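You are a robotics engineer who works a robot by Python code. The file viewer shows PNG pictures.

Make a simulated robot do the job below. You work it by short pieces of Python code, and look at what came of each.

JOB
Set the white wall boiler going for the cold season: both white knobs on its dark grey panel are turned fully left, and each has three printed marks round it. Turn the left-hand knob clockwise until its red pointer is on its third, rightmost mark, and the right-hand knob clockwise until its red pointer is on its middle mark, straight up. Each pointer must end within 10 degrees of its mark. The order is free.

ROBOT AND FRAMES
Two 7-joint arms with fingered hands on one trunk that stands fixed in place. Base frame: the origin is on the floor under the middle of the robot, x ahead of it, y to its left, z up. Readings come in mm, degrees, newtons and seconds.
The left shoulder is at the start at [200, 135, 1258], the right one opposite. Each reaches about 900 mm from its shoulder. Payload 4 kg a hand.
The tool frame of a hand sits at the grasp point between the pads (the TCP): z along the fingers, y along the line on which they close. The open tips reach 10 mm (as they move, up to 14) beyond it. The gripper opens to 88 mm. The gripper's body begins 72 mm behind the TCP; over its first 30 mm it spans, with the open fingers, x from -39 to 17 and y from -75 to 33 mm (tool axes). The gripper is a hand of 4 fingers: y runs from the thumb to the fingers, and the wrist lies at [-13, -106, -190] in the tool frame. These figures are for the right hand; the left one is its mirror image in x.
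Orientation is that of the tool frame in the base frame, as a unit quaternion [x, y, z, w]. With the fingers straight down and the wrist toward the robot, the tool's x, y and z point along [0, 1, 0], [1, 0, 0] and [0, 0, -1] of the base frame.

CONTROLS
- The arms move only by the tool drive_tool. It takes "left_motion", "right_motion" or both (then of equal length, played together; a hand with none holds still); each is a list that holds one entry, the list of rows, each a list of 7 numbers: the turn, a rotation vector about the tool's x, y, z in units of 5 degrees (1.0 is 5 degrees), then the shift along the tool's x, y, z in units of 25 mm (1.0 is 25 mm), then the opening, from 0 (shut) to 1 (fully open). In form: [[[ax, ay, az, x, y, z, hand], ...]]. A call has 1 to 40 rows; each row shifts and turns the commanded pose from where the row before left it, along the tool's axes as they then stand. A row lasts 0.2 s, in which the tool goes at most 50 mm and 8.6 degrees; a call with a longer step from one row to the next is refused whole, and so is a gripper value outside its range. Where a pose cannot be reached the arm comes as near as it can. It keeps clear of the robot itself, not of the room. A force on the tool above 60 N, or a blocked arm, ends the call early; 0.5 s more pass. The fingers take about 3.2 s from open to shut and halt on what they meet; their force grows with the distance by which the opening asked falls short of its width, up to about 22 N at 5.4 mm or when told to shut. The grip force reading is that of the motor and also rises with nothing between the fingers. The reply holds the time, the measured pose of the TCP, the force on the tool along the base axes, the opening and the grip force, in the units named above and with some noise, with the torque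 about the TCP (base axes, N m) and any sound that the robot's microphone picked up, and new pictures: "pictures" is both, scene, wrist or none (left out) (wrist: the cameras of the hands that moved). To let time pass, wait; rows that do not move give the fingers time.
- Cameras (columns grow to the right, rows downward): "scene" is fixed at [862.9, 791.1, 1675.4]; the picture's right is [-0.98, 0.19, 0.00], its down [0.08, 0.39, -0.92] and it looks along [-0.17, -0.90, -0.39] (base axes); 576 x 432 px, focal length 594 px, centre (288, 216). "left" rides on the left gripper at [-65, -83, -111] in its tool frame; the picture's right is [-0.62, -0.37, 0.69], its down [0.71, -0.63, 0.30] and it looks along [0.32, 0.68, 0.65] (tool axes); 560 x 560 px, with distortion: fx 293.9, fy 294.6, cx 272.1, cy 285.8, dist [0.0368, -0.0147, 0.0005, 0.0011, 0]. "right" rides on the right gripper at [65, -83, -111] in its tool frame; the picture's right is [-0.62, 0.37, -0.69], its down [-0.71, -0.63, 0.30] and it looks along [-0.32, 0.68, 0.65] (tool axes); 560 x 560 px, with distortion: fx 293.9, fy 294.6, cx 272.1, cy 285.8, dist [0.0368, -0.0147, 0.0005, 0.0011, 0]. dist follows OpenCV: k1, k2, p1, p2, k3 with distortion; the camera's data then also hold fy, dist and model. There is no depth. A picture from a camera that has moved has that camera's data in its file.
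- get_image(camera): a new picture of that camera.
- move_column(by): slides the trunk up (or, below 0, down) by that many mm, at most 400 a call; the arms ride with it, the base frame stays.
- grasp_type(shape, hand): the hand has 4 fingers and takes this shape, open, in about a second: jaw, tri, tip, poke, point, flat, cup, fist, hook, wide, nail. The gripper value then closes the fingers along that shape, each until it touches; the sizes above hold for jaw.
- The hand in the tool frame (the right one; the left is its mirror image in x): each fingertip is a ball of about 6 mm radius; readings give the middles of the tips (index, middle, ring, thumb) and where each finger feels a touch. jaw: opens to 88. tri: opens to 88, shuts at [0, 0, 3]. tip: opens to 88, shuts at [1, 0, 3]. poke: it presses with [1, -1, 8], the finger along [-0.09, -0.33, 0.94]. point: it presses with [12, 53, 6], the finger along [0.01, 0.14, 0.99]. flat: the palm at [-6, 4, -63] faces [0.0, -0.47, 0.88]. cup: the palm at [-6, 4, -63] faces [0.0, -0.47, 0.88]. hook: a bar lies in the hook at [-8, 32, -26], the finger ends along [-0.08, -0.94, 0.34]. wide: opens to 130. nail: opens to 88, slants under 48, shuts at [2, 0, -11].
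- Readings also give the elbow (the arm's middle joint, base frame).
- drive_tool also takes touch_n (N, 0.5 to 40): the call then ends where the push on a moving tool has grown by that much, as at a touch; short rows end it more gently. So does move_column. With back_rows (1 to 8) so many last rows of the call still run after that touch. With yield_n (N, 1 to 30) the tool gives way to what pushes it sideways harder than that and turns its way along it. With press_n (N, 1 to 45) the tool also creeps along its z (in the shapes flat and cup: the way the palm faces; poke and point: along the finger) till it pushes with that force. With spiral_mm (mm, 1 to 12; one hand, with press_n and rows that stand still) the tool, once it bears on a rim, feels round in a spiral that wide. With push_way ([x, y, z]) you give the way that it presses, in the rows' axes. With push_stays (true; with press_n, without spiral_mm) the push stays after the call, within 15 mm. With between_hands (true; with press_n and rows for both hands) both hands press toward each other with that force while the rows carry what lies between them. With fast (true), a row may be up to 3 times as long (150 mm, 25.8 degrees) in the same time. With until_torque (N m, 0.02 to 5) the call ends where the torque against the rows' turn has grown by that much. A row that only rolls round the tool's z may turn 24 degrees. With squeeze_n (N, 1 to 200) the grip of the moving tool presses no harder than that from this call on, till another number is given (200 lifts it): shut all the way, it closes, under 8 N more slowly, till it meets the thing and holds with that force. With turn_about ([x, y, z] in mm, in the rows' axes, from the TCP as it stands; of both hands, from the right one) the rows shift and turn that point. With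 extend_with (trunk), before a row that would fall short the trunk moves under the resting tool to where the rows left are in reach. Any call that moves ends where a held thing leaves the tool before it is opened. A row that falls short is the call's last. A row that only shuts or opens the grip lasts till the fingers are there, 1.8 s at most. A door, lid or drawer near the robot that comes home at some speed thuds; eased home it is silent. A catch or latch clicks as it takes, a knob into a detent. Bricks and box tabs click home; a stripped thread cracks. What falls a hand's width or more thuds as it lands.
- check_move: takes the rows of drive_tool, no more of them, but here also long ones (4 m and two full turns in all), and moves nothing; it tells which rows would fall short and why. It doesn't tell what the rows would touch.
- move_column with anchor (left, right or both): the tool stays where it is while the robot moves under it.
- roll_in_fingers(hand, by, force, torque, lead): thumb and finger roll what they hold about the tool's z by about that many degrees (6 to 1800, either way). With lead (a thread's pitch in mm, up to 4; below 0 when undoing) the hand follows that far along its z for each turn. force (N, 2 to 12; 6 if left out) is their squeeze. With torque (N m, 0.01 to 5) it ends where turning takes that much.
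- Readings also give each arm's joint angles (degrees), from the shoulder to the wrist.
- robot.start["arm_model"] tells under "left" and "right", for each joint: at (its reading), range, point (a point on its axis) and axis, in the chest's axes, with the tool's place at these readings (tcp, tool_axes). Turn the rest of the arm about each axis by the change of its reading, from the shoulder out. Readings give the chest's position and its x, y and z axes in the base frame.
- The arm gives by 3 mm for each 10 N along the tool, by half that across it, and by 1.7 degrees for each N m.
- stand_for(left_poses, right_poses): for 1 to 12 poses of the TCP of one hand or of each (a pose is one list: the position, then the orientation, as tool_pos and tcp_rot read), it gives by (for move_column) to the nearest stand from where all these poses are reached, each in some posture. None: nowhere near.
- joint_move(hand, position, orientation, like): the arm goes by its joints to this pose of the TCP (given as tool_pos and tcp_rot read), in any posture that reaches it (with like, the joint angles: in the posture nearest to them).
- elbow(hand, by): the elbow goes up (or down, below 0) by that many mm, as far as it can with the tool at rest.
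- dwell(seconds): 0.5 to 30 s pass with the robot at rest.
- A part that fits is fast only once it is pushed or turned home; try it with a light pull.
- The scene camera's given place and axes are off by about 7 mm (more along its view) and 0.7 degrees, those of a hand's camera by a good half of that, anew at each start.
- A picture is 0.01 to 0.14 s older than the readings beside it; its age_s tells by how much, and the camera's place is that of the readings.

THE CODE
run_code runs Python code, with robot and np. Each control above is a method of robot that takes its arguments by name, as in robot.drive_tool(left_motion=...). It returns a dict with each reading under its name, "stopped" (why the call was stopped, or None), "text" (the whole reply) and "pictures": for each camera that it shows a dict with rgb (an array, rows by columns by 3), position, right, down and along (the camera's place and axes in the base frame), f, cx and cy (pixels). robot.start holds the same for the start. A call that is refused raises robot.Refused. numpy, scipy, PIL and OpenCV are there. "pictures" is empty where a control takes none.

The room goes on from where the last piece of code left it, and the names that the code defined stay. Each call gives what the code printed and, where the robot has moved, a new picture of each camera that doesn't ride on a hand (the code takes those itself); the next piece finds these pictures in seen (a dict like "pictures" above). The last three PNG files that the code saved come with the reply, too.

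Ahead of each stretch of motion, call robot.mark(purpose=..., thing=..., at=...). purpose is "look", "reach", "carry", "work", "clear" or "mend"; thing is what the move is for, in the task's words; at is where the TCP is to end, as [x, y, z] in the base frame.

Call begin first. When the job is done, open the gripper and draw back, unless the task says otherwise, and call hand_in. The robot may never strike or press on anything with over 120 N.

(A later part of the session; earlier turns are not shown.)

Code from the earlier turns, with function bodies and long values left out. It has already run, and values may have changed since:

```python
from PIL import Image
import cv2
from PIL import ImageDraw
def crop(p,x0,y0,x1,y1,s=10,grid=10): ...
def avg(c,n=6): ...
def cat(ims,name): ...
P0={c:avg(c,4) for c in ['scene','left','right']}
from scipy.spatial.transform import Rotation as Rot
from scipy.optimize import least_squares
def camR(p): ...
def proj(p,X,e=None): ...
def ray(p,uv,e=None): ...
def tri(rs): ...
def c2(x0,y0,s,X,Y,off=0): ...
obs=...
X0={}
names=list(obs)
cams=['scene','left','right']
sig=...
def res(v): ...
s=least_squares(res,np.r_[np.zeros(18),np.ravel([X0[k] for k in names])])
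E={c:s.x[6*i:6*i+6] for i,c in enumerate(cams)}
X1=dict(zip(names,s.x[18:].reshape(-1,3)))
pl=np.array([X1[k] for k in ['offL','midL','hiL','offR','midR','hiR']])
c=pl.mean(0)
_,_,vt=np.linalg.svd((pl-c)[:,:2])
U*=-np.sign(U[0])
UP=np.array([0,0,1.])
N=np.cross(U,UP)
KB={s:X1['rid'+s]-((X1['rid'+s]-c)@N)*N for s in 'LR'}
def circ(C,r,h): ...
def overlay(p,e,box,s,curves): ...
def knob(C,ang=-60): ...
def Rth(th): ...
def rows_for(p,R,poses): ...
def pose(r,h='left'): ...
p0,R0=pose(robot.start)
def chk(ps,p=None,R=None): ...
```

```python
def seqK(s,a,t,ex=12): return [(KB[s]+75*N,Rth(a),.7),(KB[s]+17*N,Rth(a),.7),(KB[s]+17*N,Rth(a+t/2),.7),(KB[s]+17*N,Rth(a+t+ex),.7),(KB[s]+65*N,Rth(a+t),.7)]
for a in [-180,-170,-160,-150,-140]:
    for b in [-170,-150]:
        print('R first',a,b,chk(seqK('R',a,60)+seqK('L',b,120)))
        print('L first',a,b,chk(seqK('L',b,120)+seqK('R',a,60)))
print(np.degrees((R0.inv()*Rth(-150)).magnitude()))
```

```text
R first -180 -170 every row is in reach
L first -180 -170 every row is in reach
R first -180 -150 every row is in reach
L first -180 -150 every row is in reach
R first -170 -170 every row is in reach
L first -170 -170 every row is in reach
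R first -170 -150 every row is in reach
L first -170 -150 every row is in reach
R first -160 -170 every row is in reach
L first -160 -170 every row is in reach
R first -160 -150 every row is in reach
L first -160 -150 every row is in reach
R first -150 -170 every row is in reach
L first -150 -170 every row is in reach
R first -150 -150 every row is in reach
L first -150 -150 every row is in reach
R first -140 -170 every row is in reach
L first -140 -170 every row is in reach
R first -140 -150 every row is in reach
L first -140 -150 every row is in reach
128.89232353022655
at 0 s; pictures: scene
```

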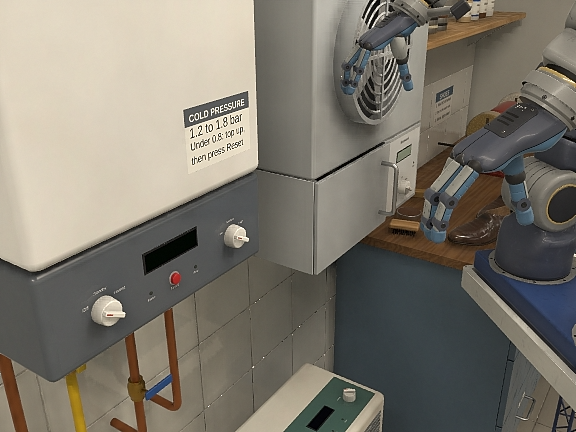

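```python
G,err=tri([ray(P0['scene'],(315.5,274),E['scene']),ray(P0['right'],(157.5,384),E['right'])]); print('grey unit corner',(G-c)@U,G[2],(G-c)@N,err)
def ease(n,ramp=0.25):
    t=(np.arange(n)+.5)/n; v=np.minimum(1,np.minimum(t,1-t)/ramp); v=np.sin(v*np.pi/2); return np.cumsum(v)/v.sum()
def line(p,R,q,S,g0,g1,n,ramp=.25):
    w=(R.inv()*S).as_rotvec()
    return [(p+(q-p)*s,R*Rot.from_rotvec(w*s),g0+(g1-g0)*s) for s in ease(n,ramp)]
def brief(r):
    print('\n'.join(l for l in r['text'].split('\n') if not l.startswith(('right_','chest axes','trunk'))))
ps=line(p0,R0,KB['R']+65*N,Rth(-160),1,.7,22)
rw=rows_for(p0,R0,ps); print(np.linalg.norm(np.array(rw[0])[:,:3],axis=1).max()*5)
t=chk(ps); print(t)
if t.startswith('every') and (G-c)@U>330:
    robot.mark(purpose='reach',thing='right-hand knob',at=[float(v) for v in KB['R']+17*N])
    r=robot.grasp_type(shape='tri',hand='left'); print(r['left_fingertips'])
    r=robot.drive_tool(left_motion=rw,pictures='both'); brief(r)
    cp,cR=ps[-1][:2]
    P1={k:avg(k,3) for k in cams}
    for k in ['left','right']:
        Image.fromarray(P1[k]['rgb']).resize((1120,1120),Image.LANCZOS).save(k+'.png')
    print(cp, r['right_tool_pos'])
```

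```text
grey unit corner 368.9296893363593 1083.033669611129 10.670661902998772 [np.float64(0.4970892687699497), np.float64(0.4970892687701901)]
7.501273876266268
every row is in reach
[[-7.2, 49.5, 1.9], [6.7, 50.6, 2.5], [21.0, -6.9, -41.9], [0.3, -49.9, 0.9]]
time: 6.3
left_tool_pos: [748.0, -11.2, 1265.9]
left_tcp_rot: [-0.15, 0.691, -0.596, 0.379]
left_contact_force: [-0.1, 1.0, 0.2]
left_wrist_torque: [-0.02, -0.05, 0.0]
left_opening: 62.5
left_grip_force: 0.1
left_shape: tri
left_fingertips: [[-7.1, 36.8, 3.9], [7.7, 37.6, 2.8], [20.7, -5.7, -46.4], [-0.1, -36.8, 2.9]]
left_joint angles: [3.1, 19.1, 11.7, 122.4, 129.0, 21.1, 8.0]
left_elbow: [352.7, 134.2, 1587.6]
left joints allow a turn about the tool's z of: [20.0, 0.0]
chest position: [201.9, -0.0, 1257.1]
[ 748.69  -11.9  1264.92] [537.7, -133.1, 1471.3]
at 6 s; pictures: scene, left.png, right.png
```

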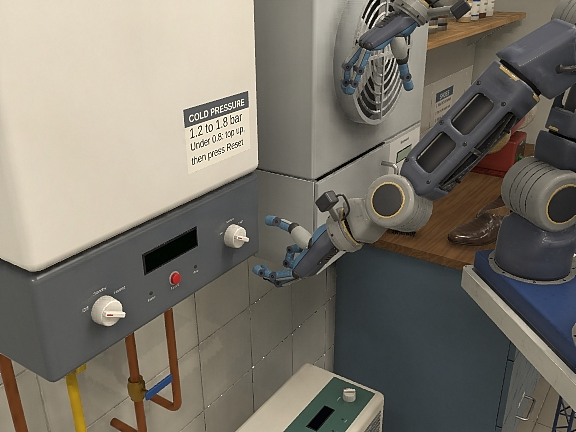

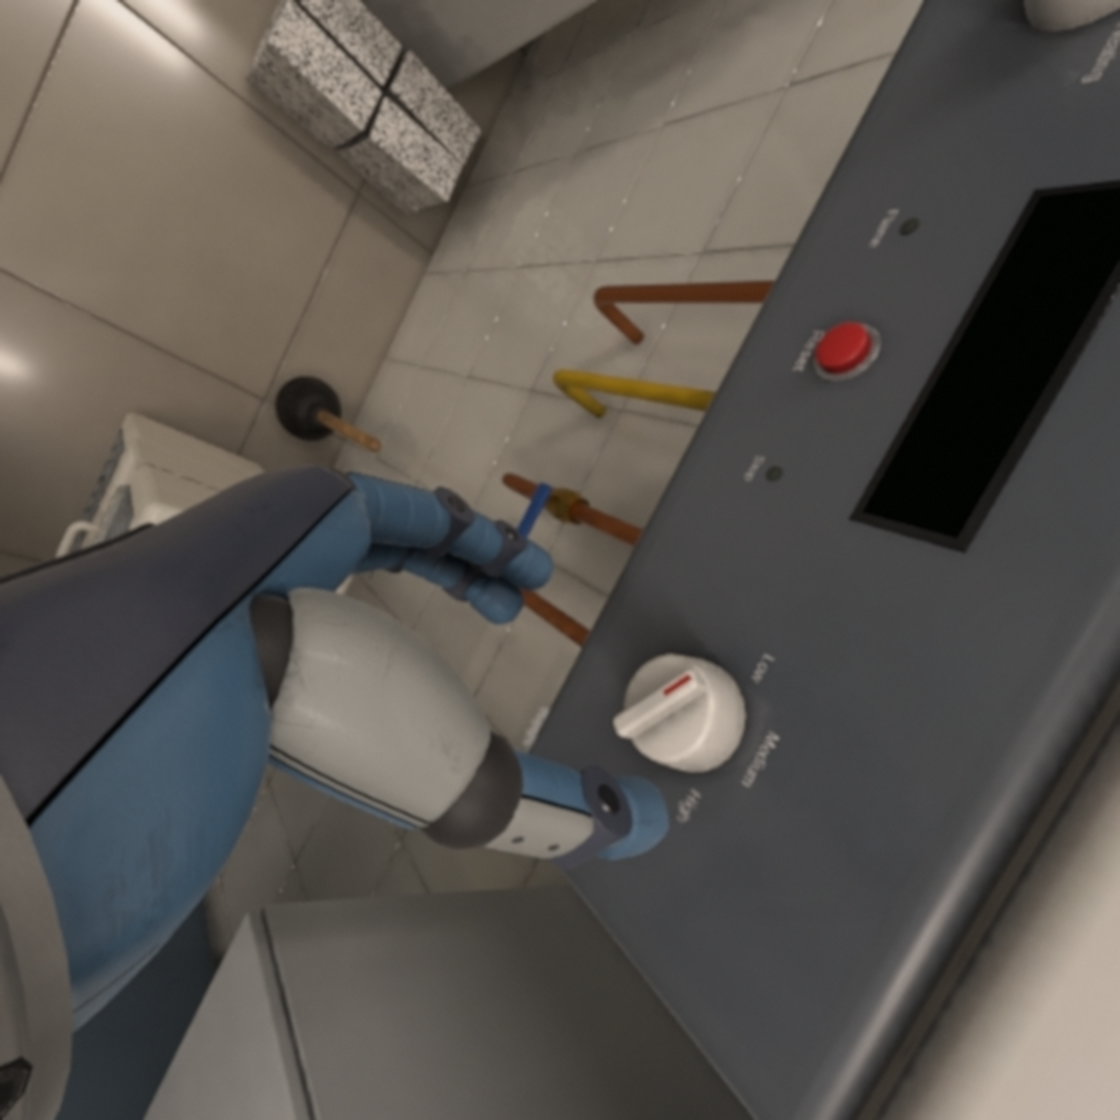

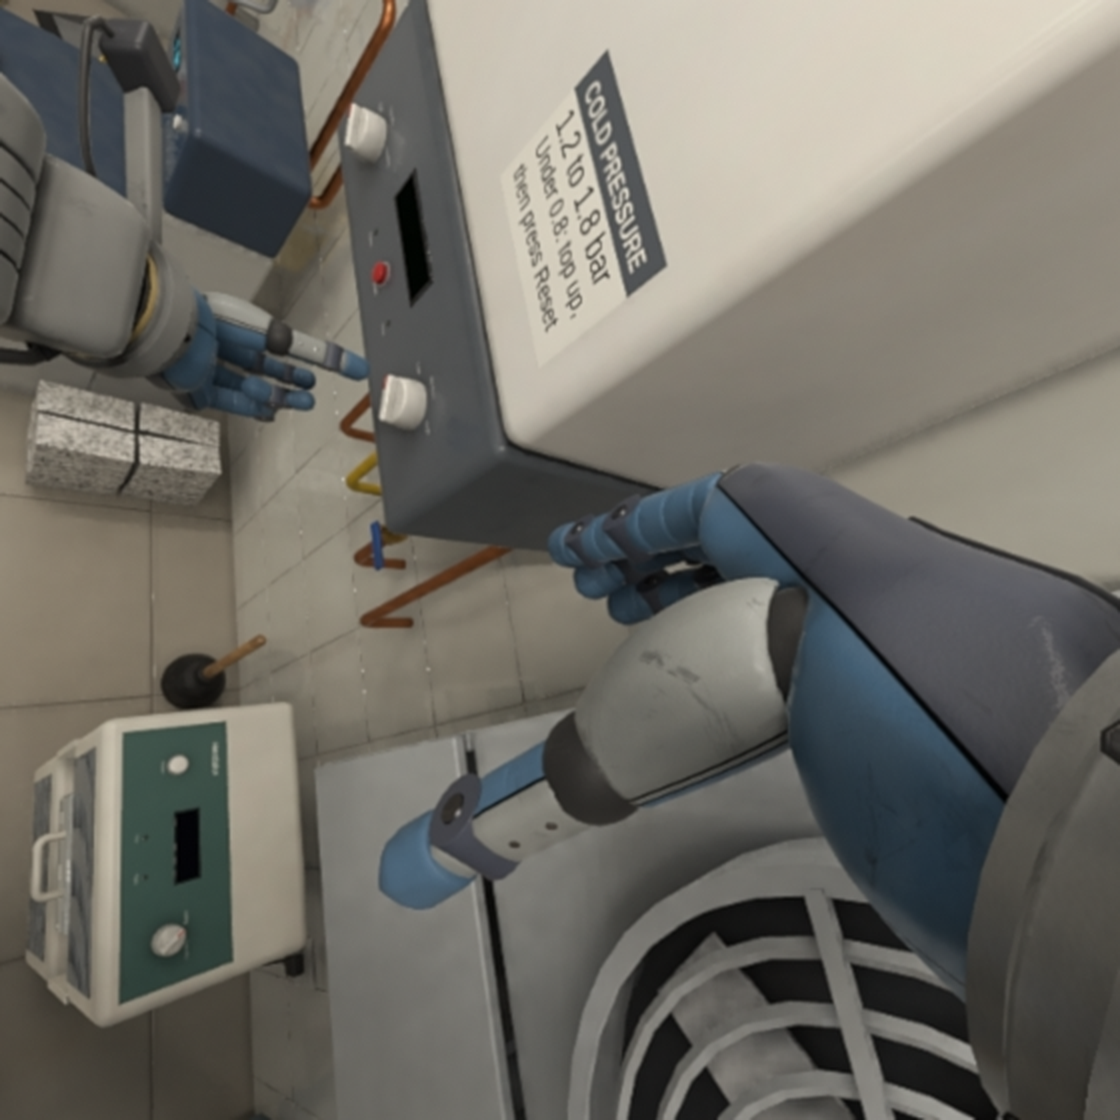

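```python
r1=r; p1,R1=pose(r)
print(chk(seqK('R',-160,60)[1:]+seqK('L',-160,120),cp,cR))
for a in [-180,-170,-150,-140]: print(a,chk(seqK('R',a,60)[1:]+seqK('L',-160,120),cp,cR))
tips=p1+R1.apply(np.array(r['left_fingertips']))
def balls(p,T,rad=6):
    out=[]
    a=np.linspace(0,2*np.pi,30)
    for X in T:
        d=X-p['position'];d/=np.linalg.norm(d);e1=np.cross(d,[0,0,1]);e1/=np.linalg.norm(e1);e2=np.cross(d,e1)
        out.append(X+rad*(np.outer(np.cos(a),e1)+np.outer(np.sin(a),e2)))
    return out
fe=np.array([X1[k] for k in names])
overlay(P1['left'],E['left'],(220,250,420,450),6,knob(KB['R'])+balls(P1['left'],tips)+balls(P1['left'],fe,.5)).save('a.png')
overlay(P1['left'],E['left'],(360,80,560,290),6,balls(P1['left'],fe,.5)).save('b.png')
cat([overlay(P1['scene'],E['scene'],(215,200,305,295),9,knob(KB['R'])+balls(P1['scene'],tips)),overlay(P1['right'],E['right'],(130,150,220,230),9,knob(KB['R'])+balls(P1['right'],tips))],'c.png')
```

```text
left hand would fall short: row 3, 4 (row 3: the arm would meet the other arm; short by 0.0 mm and 23.0 degrees; another posture of the arm reaches the last pose; with ex
-180 every row is in reach
-170 left hand would fall short: row 3, 4 (row 3: the arm would meet the other arm; short by 0.0 mm and 12.0 degrees; another posture of the arm reaches the last pose; with ex
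-150 left hand would fall short: row 3, 4, 5 (row 3: the arm would meet the other arm; short by 0.0 mm and 32.0 degrees; another posture of the arm reaches the last pose; with
-140 left hand would fall short: row 3, 4, 5 (row 3: the arm would meet the other arm; short by 0.0 mm and 43.0 degrees; another posture of the arm reaches the last pose; with
at 6 s; pictures: scene, a.png, b.png, c.png
```

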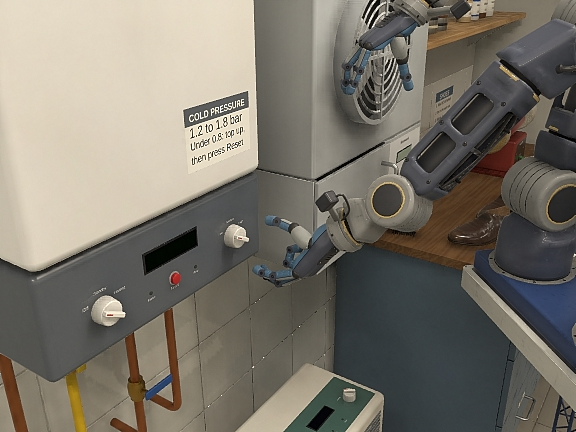

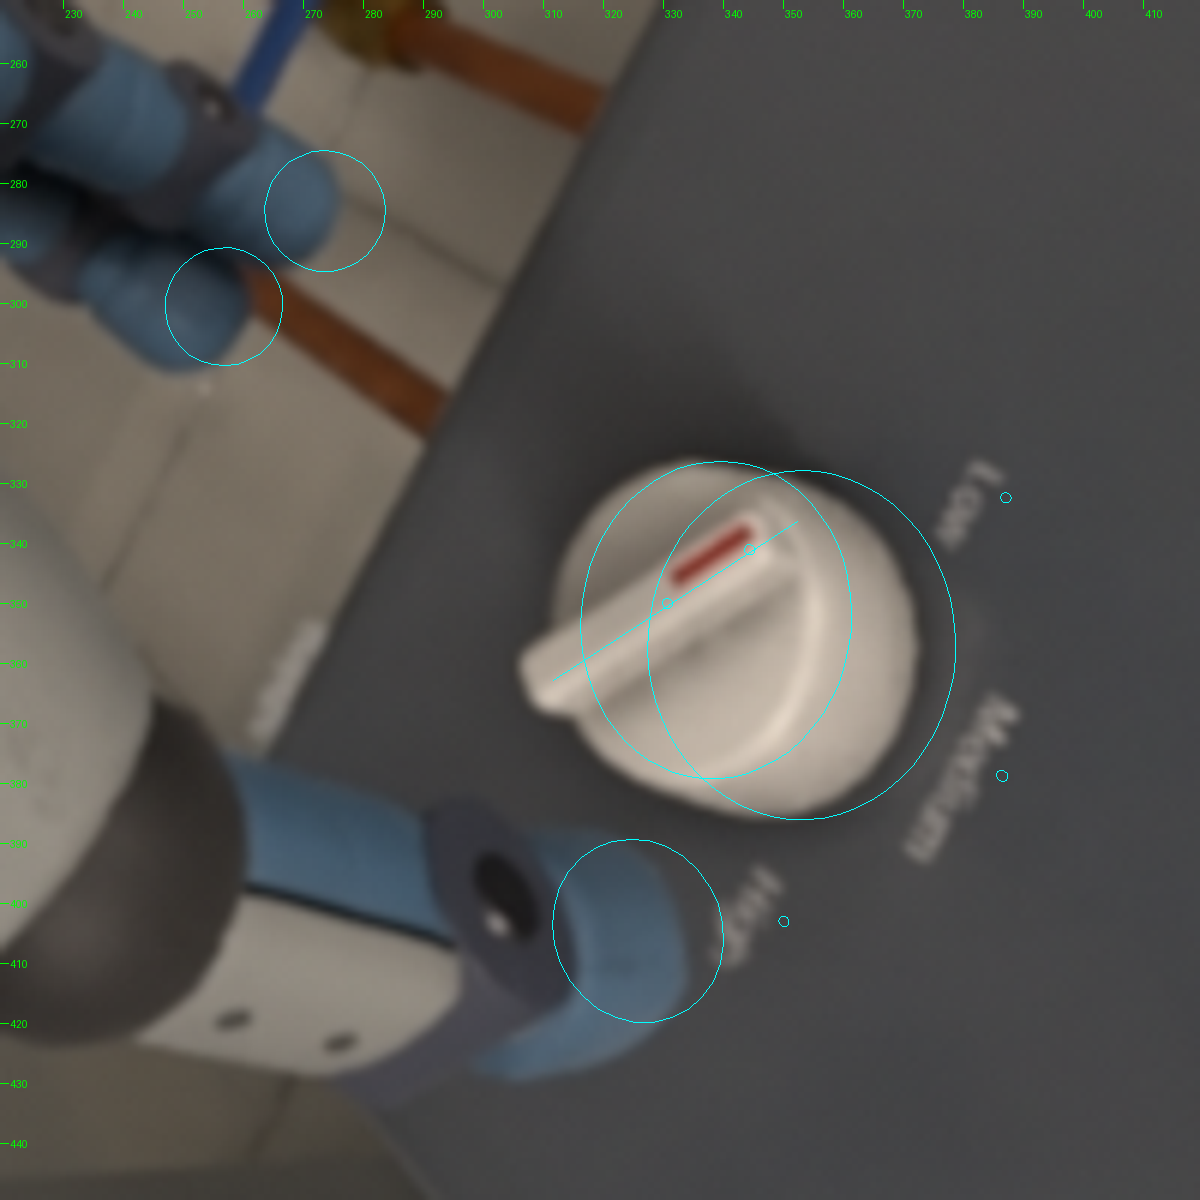

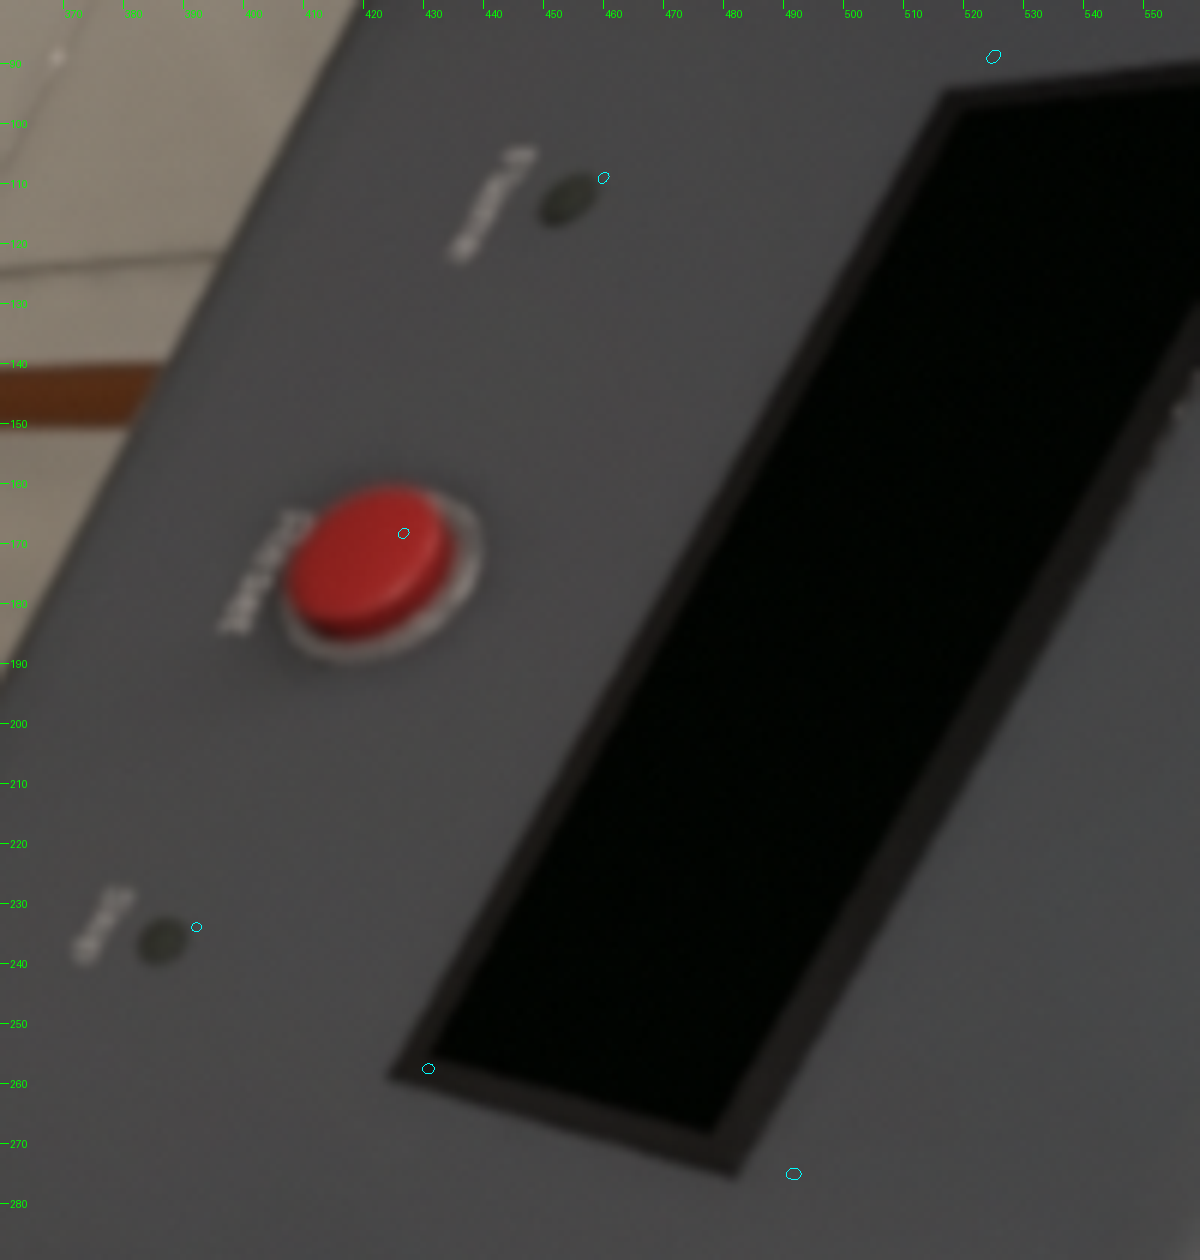

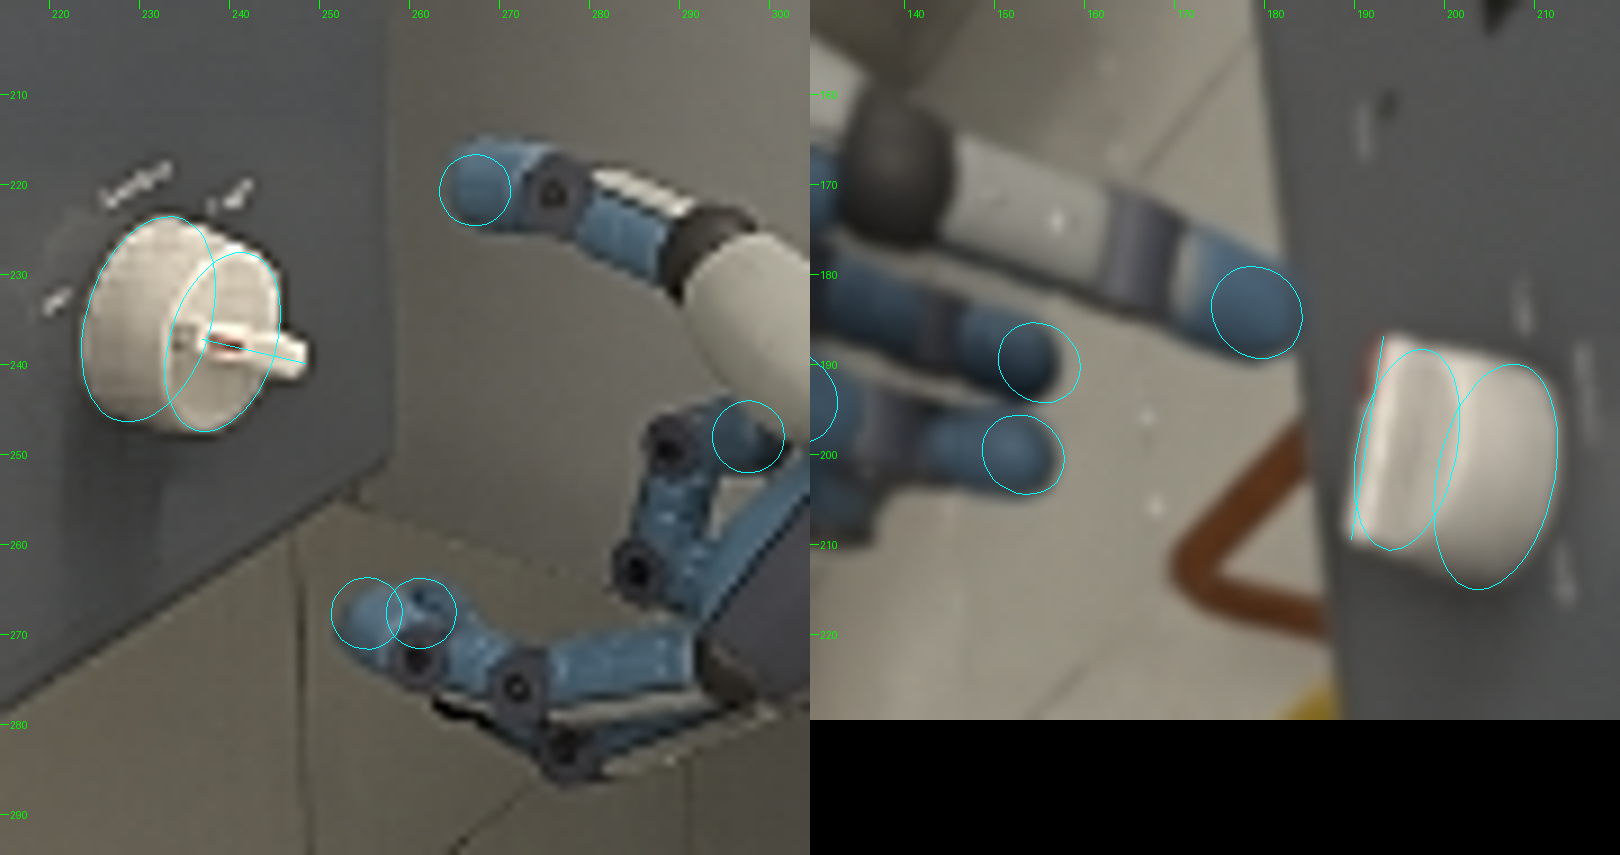

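```python
V={'scene':(P0['scene'],'scene'),'left':(P0['left'],'left'),'right':(P0['right'],'right'),'l1':(P1['left'],'left')}
for k,xy in {'led1':(568,200),'led2':(162,941),'btn':(364,556),'dBL':(942,88),'dBR':(384,1078),'dTR':(737,1183)}.items(): obs[k]['l1']=c2(360,80,6,*xy)
for k,xy in {'redR':(712,555),'ridR':(648,602),'offR':(968,503),'midR':(962,778),'hiR':(746,918)}.items(): obs[k]['l1']=c2(220,250,6,*xy)
known=[(P1['scene'],'scene',tips[3],c2(215,200,9,484,186)),(P1['scene'],'scene',tips[0],c2(215,200,9,375,620)),
       (P1['right'],'right',tips[3],c2(130,150,9,1255,312,810)),(P1['right'],'right',tips[0],c2(130,150,9,1024,360,810)),(P1['right'],'right',tips[1],c2(130,150,9,1016,457,810))]
def BA():
    global E,X1,c,U,N,KB,EV
    vs=[v for v in V if V[v][1]=='left']
    def unpack(v):
        E={k:v[6*i:6*i+6] for i,k in enumerate(cams)}
        D={k:v[18+6*i:24+6*i] for i,k in enumerate(vs)}
        return E,D,v[18+6*len(vs):].reshape(-1,3)
    def res(v):
        E,D,Xs=unpack(v); r=[]
        for k,X in zip(names,Xs):
            for w,uv in obs[k].items(): r+=list((proj(V[w][0],X,E[V[w][1]]+D.get(w,0))-uv)/(0.4 if w in cams else .8))
        for p,k,X,uv in known: r+=list((proj(p,X,E[k])-uv)/1.0)
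        for k in cams: r+=list(E[k]/sig[k])
        for k in vs: r+=list(D[k]/np.array([.4,.4,.4,.1,.1,.1]))
        return np.array(r)
    s=least_squares(res,np.r_[np.zeros(18+6*len(vs)),np.ravel([X1[k] for k in names])])
    E,D,Xs=unpack(s.x); X1=dict(zip(names,Xs)); print(E,D,s.cost)
    EV={w:E[V[w][1]]+D.get(w,0) for w in V}
    pl=np.array([X1[k] for k in ['offL','midL','hiL','offR','midR','hiR']])
    c=pl.mean(0); _,_,vt=np.linalg.svd((pl-c)[:,:2]); U=np.r_[vt[0],0]; U*=-np.sign(U[0]); N=np.cross(U,UP)
    print(np.degrees(np.arctan2(N[1],N[0])))
    for k in names[-10:]: print(k,np.array([(X1[k]-c)@U,X1[k][2],(X1[k]-c)@N]))
    old=KB; KB={s:X1['rid'+s]-((X1['rid'+s]-c)@N)*N for s in 'LR'}
    for s in 'LR': d=KB[s]-old[s]; print(s,KB[s],'change u,z,n',np.array([d@U,d[2],d@N]))
BA()
overlay(P1['left'],EV['l1'],(220,250,420,450),6,knob(KB['R'])+balls(P1['left'],tips)).save('a.png')
def rect(p,e,C,h,half=45,s=8):
    g=(np.arange(2*half*s)+.5)/s-half; uu,vv=np.meshgrid(g,-g)
    X=C+h*N+np.outer(uu.ravel(),U)+np.outer(vv.ravel(),UP); uv=proj(p,X,e).astype(np.float32).reshape(*uu.shape,2)
    return cv2.remap(p['rgb'],uv[...,0],uv[...,1],cv2.INTER_CUBIC)
def rectim(p,e,C,h,half=45,s=8):
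    im=Image.fromarray(rect(p,e,C,h,half,s)); d=ImageDraw.Draw(im); m=half*s
    for a in (-60,0,60):
        v=np.array([np.sin(np.radians(a)),-np.cos(np.radians(a))]); d.line([(m,m),tuple(m+v*m)],fill=(0,255,255))
    return im
cat([rectim(P1['left'],EV['l1'],KB['R'],0),rectim(P1['left'],EV['l1'],KB['R'],25)],'b.png')
```

```text
{'scene': array([-2.64,  4.17,  6.73, -0.62, -0.13,  0.27]), 'left': array([ 3.18, -0.54, -1.46, -0.13,  0.03, -0.16]), 'right': array([ 1.21, -0.27, -2.28,  0.15, -0.05, -0.02])} {'left': array([-0.09, -0.03,  0.11, -0.02, -0.04, -0.03]), 'l1': array([ 0.17,  0.01, -0.13, -0.  ,  0.05,  0.  ])} 13.91037542092022
134.9608945225988
redL [-136.8  1268.89   24.96]
redR [ 117.05 1270.04   25.65]
ridL [-127.88 1263.33   24.44]
ridR [ 125.62 1264.66   24.57]
offL [-152.08 1276.77    0.16]
midL [-128.03 1289.92    0.1 ]
hiL [ -98.26 1276.45   -0.33]
offR [ 101.54 1277.13    0.13]
midR [ 125.6  1290.09   -0.07]
hiR [ 151.23 1277.85    0.  ]
L [ 974.85  120.6  1263.33] change u,z,n [ 0.55 -0.83 -0.92]
R [ 795.48  -58.52 1264.66] change u,z,n [-0.19 -0.26 -1.05]
at 6 s; pictures: a.png, b.png
```

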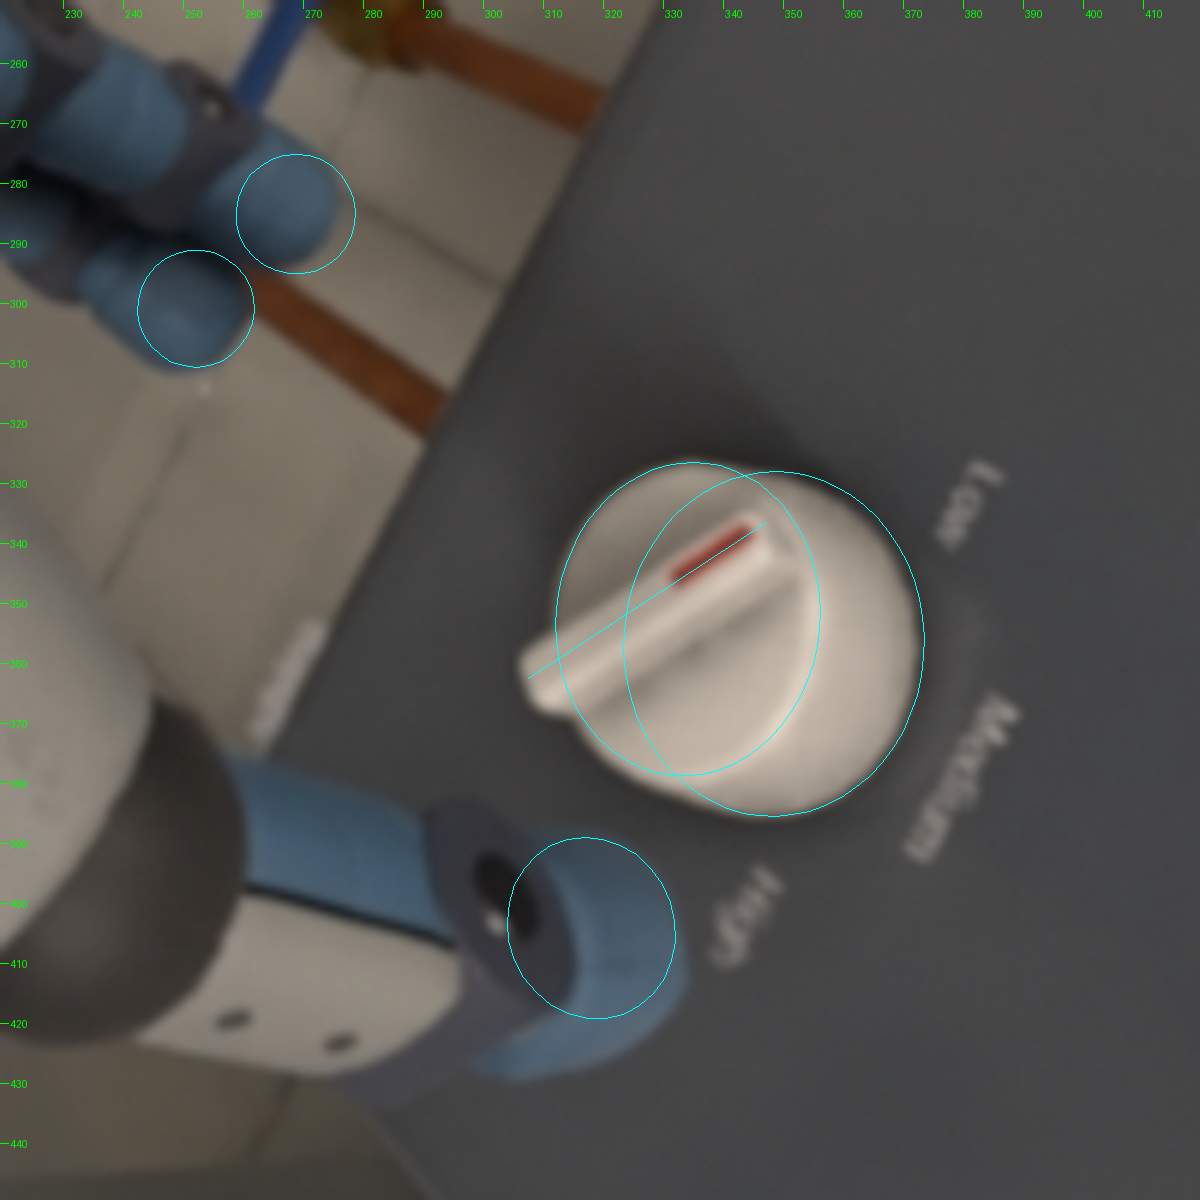

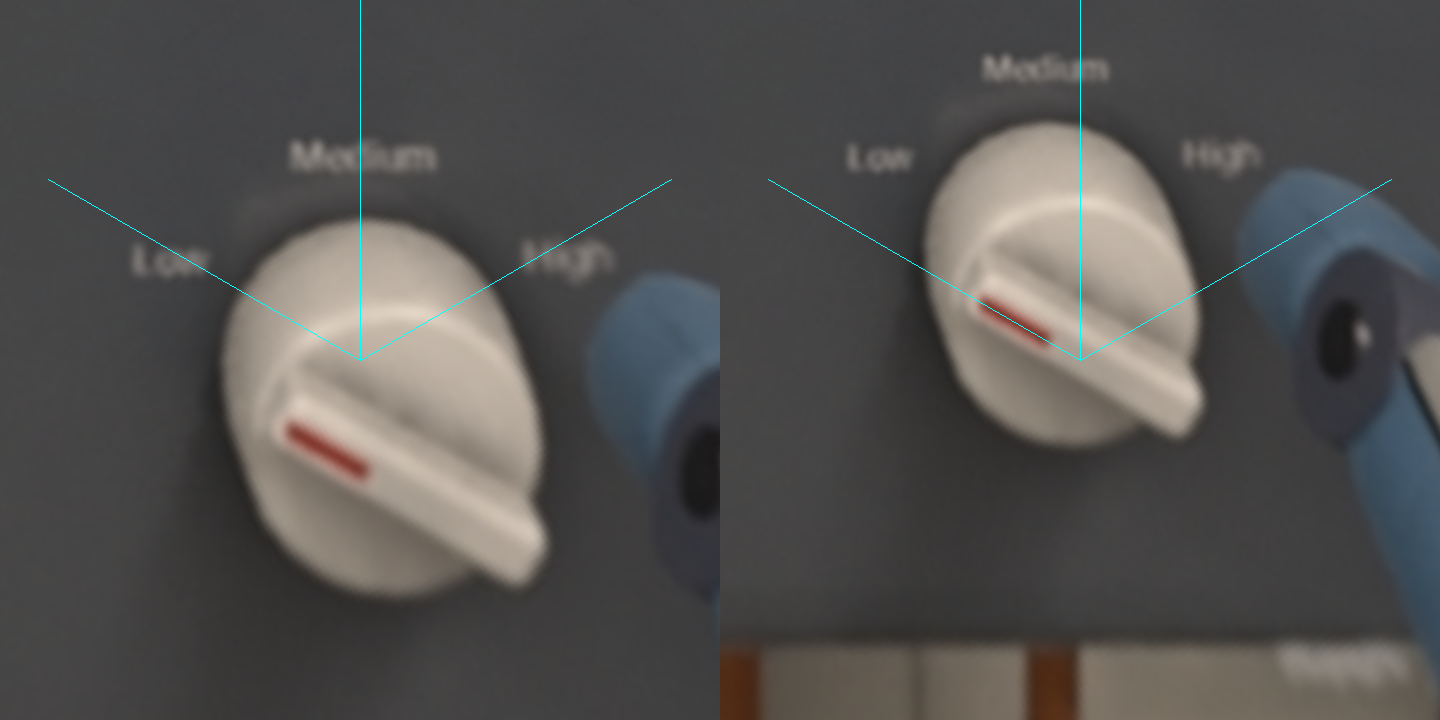

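```python
CR=KB['R']+0.3*U-0.5*UP
tgt=CR+13.5*N
ps=line(cp,cR,tgt,Rth(-182),.7,.56,7)
t=chk(ps+[(tgt,Rth(-182+6*i),.56) for i in range(1,13)],cp,cR); print(t)
if t.startswith('every'):
    robot.mark(purpose='reach',thing='right-hand knob',at=[float(v) for v in tgt])
    r=robot.drive_tool(left_motion=rows_for(cp,cR,ps),touch_n=8); brief(r)
    if r['stopped'] is None:
        cp,cR=ps[-1][:2]; print(cp)
        r=robot.drive_tool(left_motion=[[[0,0,0,0,0,0,0]]],squeeze_n=15,pictures='both'); brief(r)
    P2={k:avg(k,3) for k in cams}
    Image.fromarray(P2['left']['rgb']).resize((1120,1120),Image.LANCZOS).save('a.png')
    cat([rectim(P2['left'],E['left'],CR,25),crop(P2['right'],150,150,240,240,8)],'b.png')
```

```text
every row is in reach
time: 8.8
left_tool_pos: [784.2, -48.9, 1264.4]
left_tcp_rot: [0.281, -0.649, 0.657, -0.26]
left_contact_force: [0.4, -0.7, -0.1]
left_wrist_torque: [-0.01, 0.01, 0.0]
left_opening: 49.5
left_grip_force: 0.0
left_shape: tri
left_fingertips: [[-6.9, 29.4, 4.0], [8.6, 31.5, 3.3], [20.5, -5.9, -46.8], [0.3, -32.1, 2.0]]
left_joint angles: [15.4, 28.5, 29.2, 108.2, 80.2, 18.3, 69.0]
left_elbow: [398.2, 170.6, 1560.3]
left joints allow a turn about the tool's z of: [0.0, -250.0]
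chest position: [202.0, 0.1, 1256.7]
[ 785.73  -49.18 1264.16]
time: 10.5
left_tool_pos: [784.6, -48.9, 1264.3]
left_tcp_rot: [0.281, -0.649, 0.657, -0.26]
left_contact_force: [0.6, -0.3, 0.3]
left_mean force: [0.22, -0.21, 0.21]
left_wrist_torque: [-0.04, 0.0, 0.04]
left_opening: 27.9
left_grip_force: 10.4
left_shape: tri
left_fingertips: [[-7.6, 17.6, 2.6], [6.9, 17.7, 3.0], [20.5, -5.7, -49.5], [-0.5, -22.2, 2.5]]
left_touch: [[-7.1, 14.0, 3.5], [7.3, 14.9, 3.0], -, [0.3, -18.2, 2.5]]
left_joint angles: [15.3, 28.5, 29.1, 108.1, 80.0, 18.4, 69.2]
left_elbow: [397.4, 171.0, 1558.7]
left joints allow a turn about the tool's z of: [0.0, -250.0]
chest position: [202.0, -0.0, 1256.7]
at 10 s; pictures: scene, a.png, b.png
```

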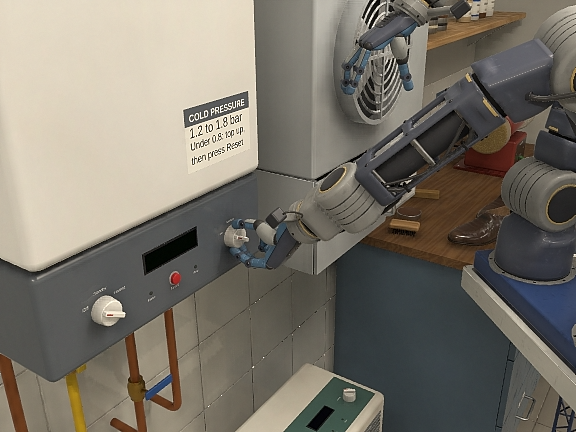

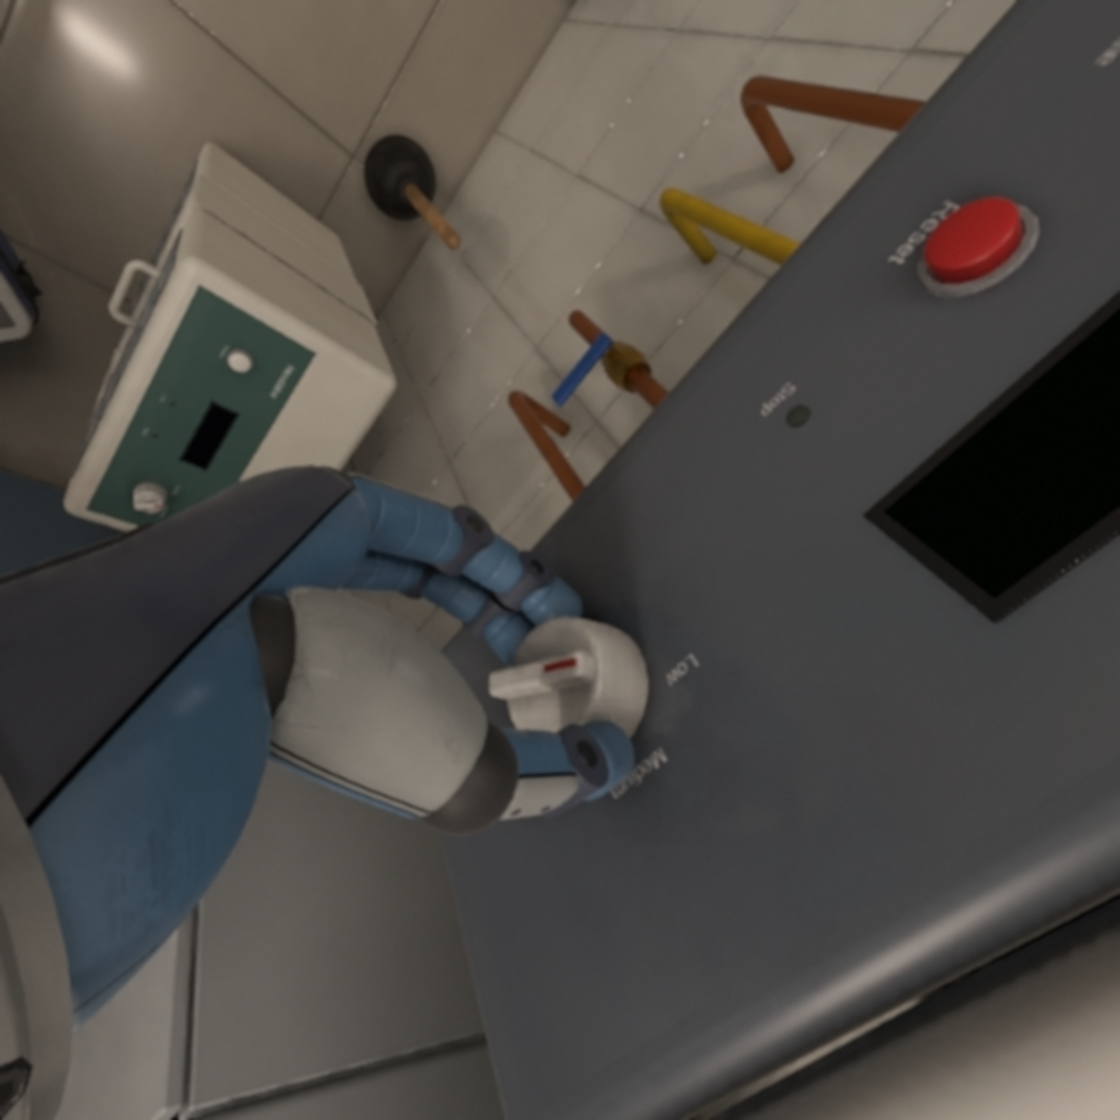

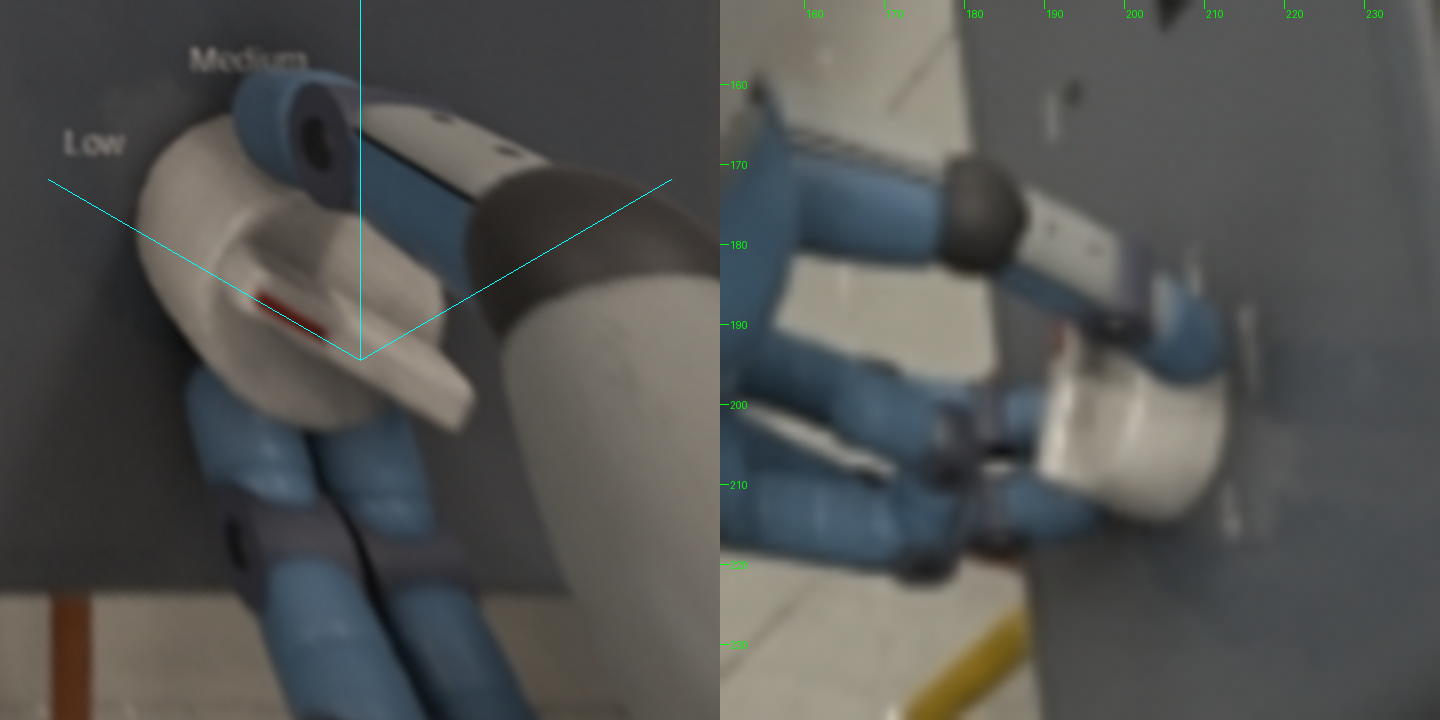

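```python
def turn_poses(p,R,deg,n,piv,g=0):
    C=p+R.apply(piv); out=[]
    for s in ease(n,.2):
        S=R*Rot.from_rotvec([0,0,np.radians(deg*s)]); out.append((C-S.apply(piv),S,g))
    return out
def theta(R): y=R.apply([0,1,0]); return np.degrees(np.arctan2(y@U,y@UP))
ps=turn_poses(cp,cR,61,10,np.array([0,-1.,0]))
t=chk(ps,cp,cR); print(t)
if t.startswith('every'):
    robot.mark(purpose='work',thing='right-hand knob',at=[float(v) for v in ps[-1][0]])
    r=robot.drive_tool(left_motion=rows_for(cp,cR,ps),until_torque=0.5,pictures='both'); brief(r); print(r['stopped'],theta(pose(r)[1]))
    if r['stopped'] is None: cp,cR=ps[-1][:2]
    P3={k:avg(k,3) for k in cams}
    Image.fromarray(P3['left']['rgb']).resize((1120,1120),Image.LANCZOS).save('a.png')
    cat([rectim(P3['left'],E['left'],CR,25),rectim(P3['scene'],E['scene'],CR,25)],'b.png')
```

```text
every row is in reach
time: 13.0
left_tool_pos: [786.6, -48.1, 1265.3]
left_tcp_rot: [0.089, 0.703, -0.434, 0.556]
left_contact_force: [-0.3, 1.0, -1.4]
left_wrist_torque: [0.01, 0.02, 0.02]
left_opening: 24.7
left_grip_force: 14.3
left_shape: tri
left_fingertips: [[-8.0, 16.9, 3.8], [7.7, 18.0, 2.8], [20.8, -3.7, -55.0], [-0.5, -22.2, 2.5]]
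left_touch: [[-5.9, 14.0, 4.4], [7.0, 14.1, 3.6], -, [0.3, -18.0, 3.4]]
left_joint angles: [-62.4, 43.0, -59.2, 120.7, 163.8, 42.8, -18.3]
left_elbow: [349.6, -81.3, 1509.2]
left joints allow a turn about the tool's z of: [0.0, -310.0]
chest position: [201.9, -0.1, 1256.9]
heard: click
None -120.75908323409884
at 13 s; pictures: scene, a.png, b.png
```

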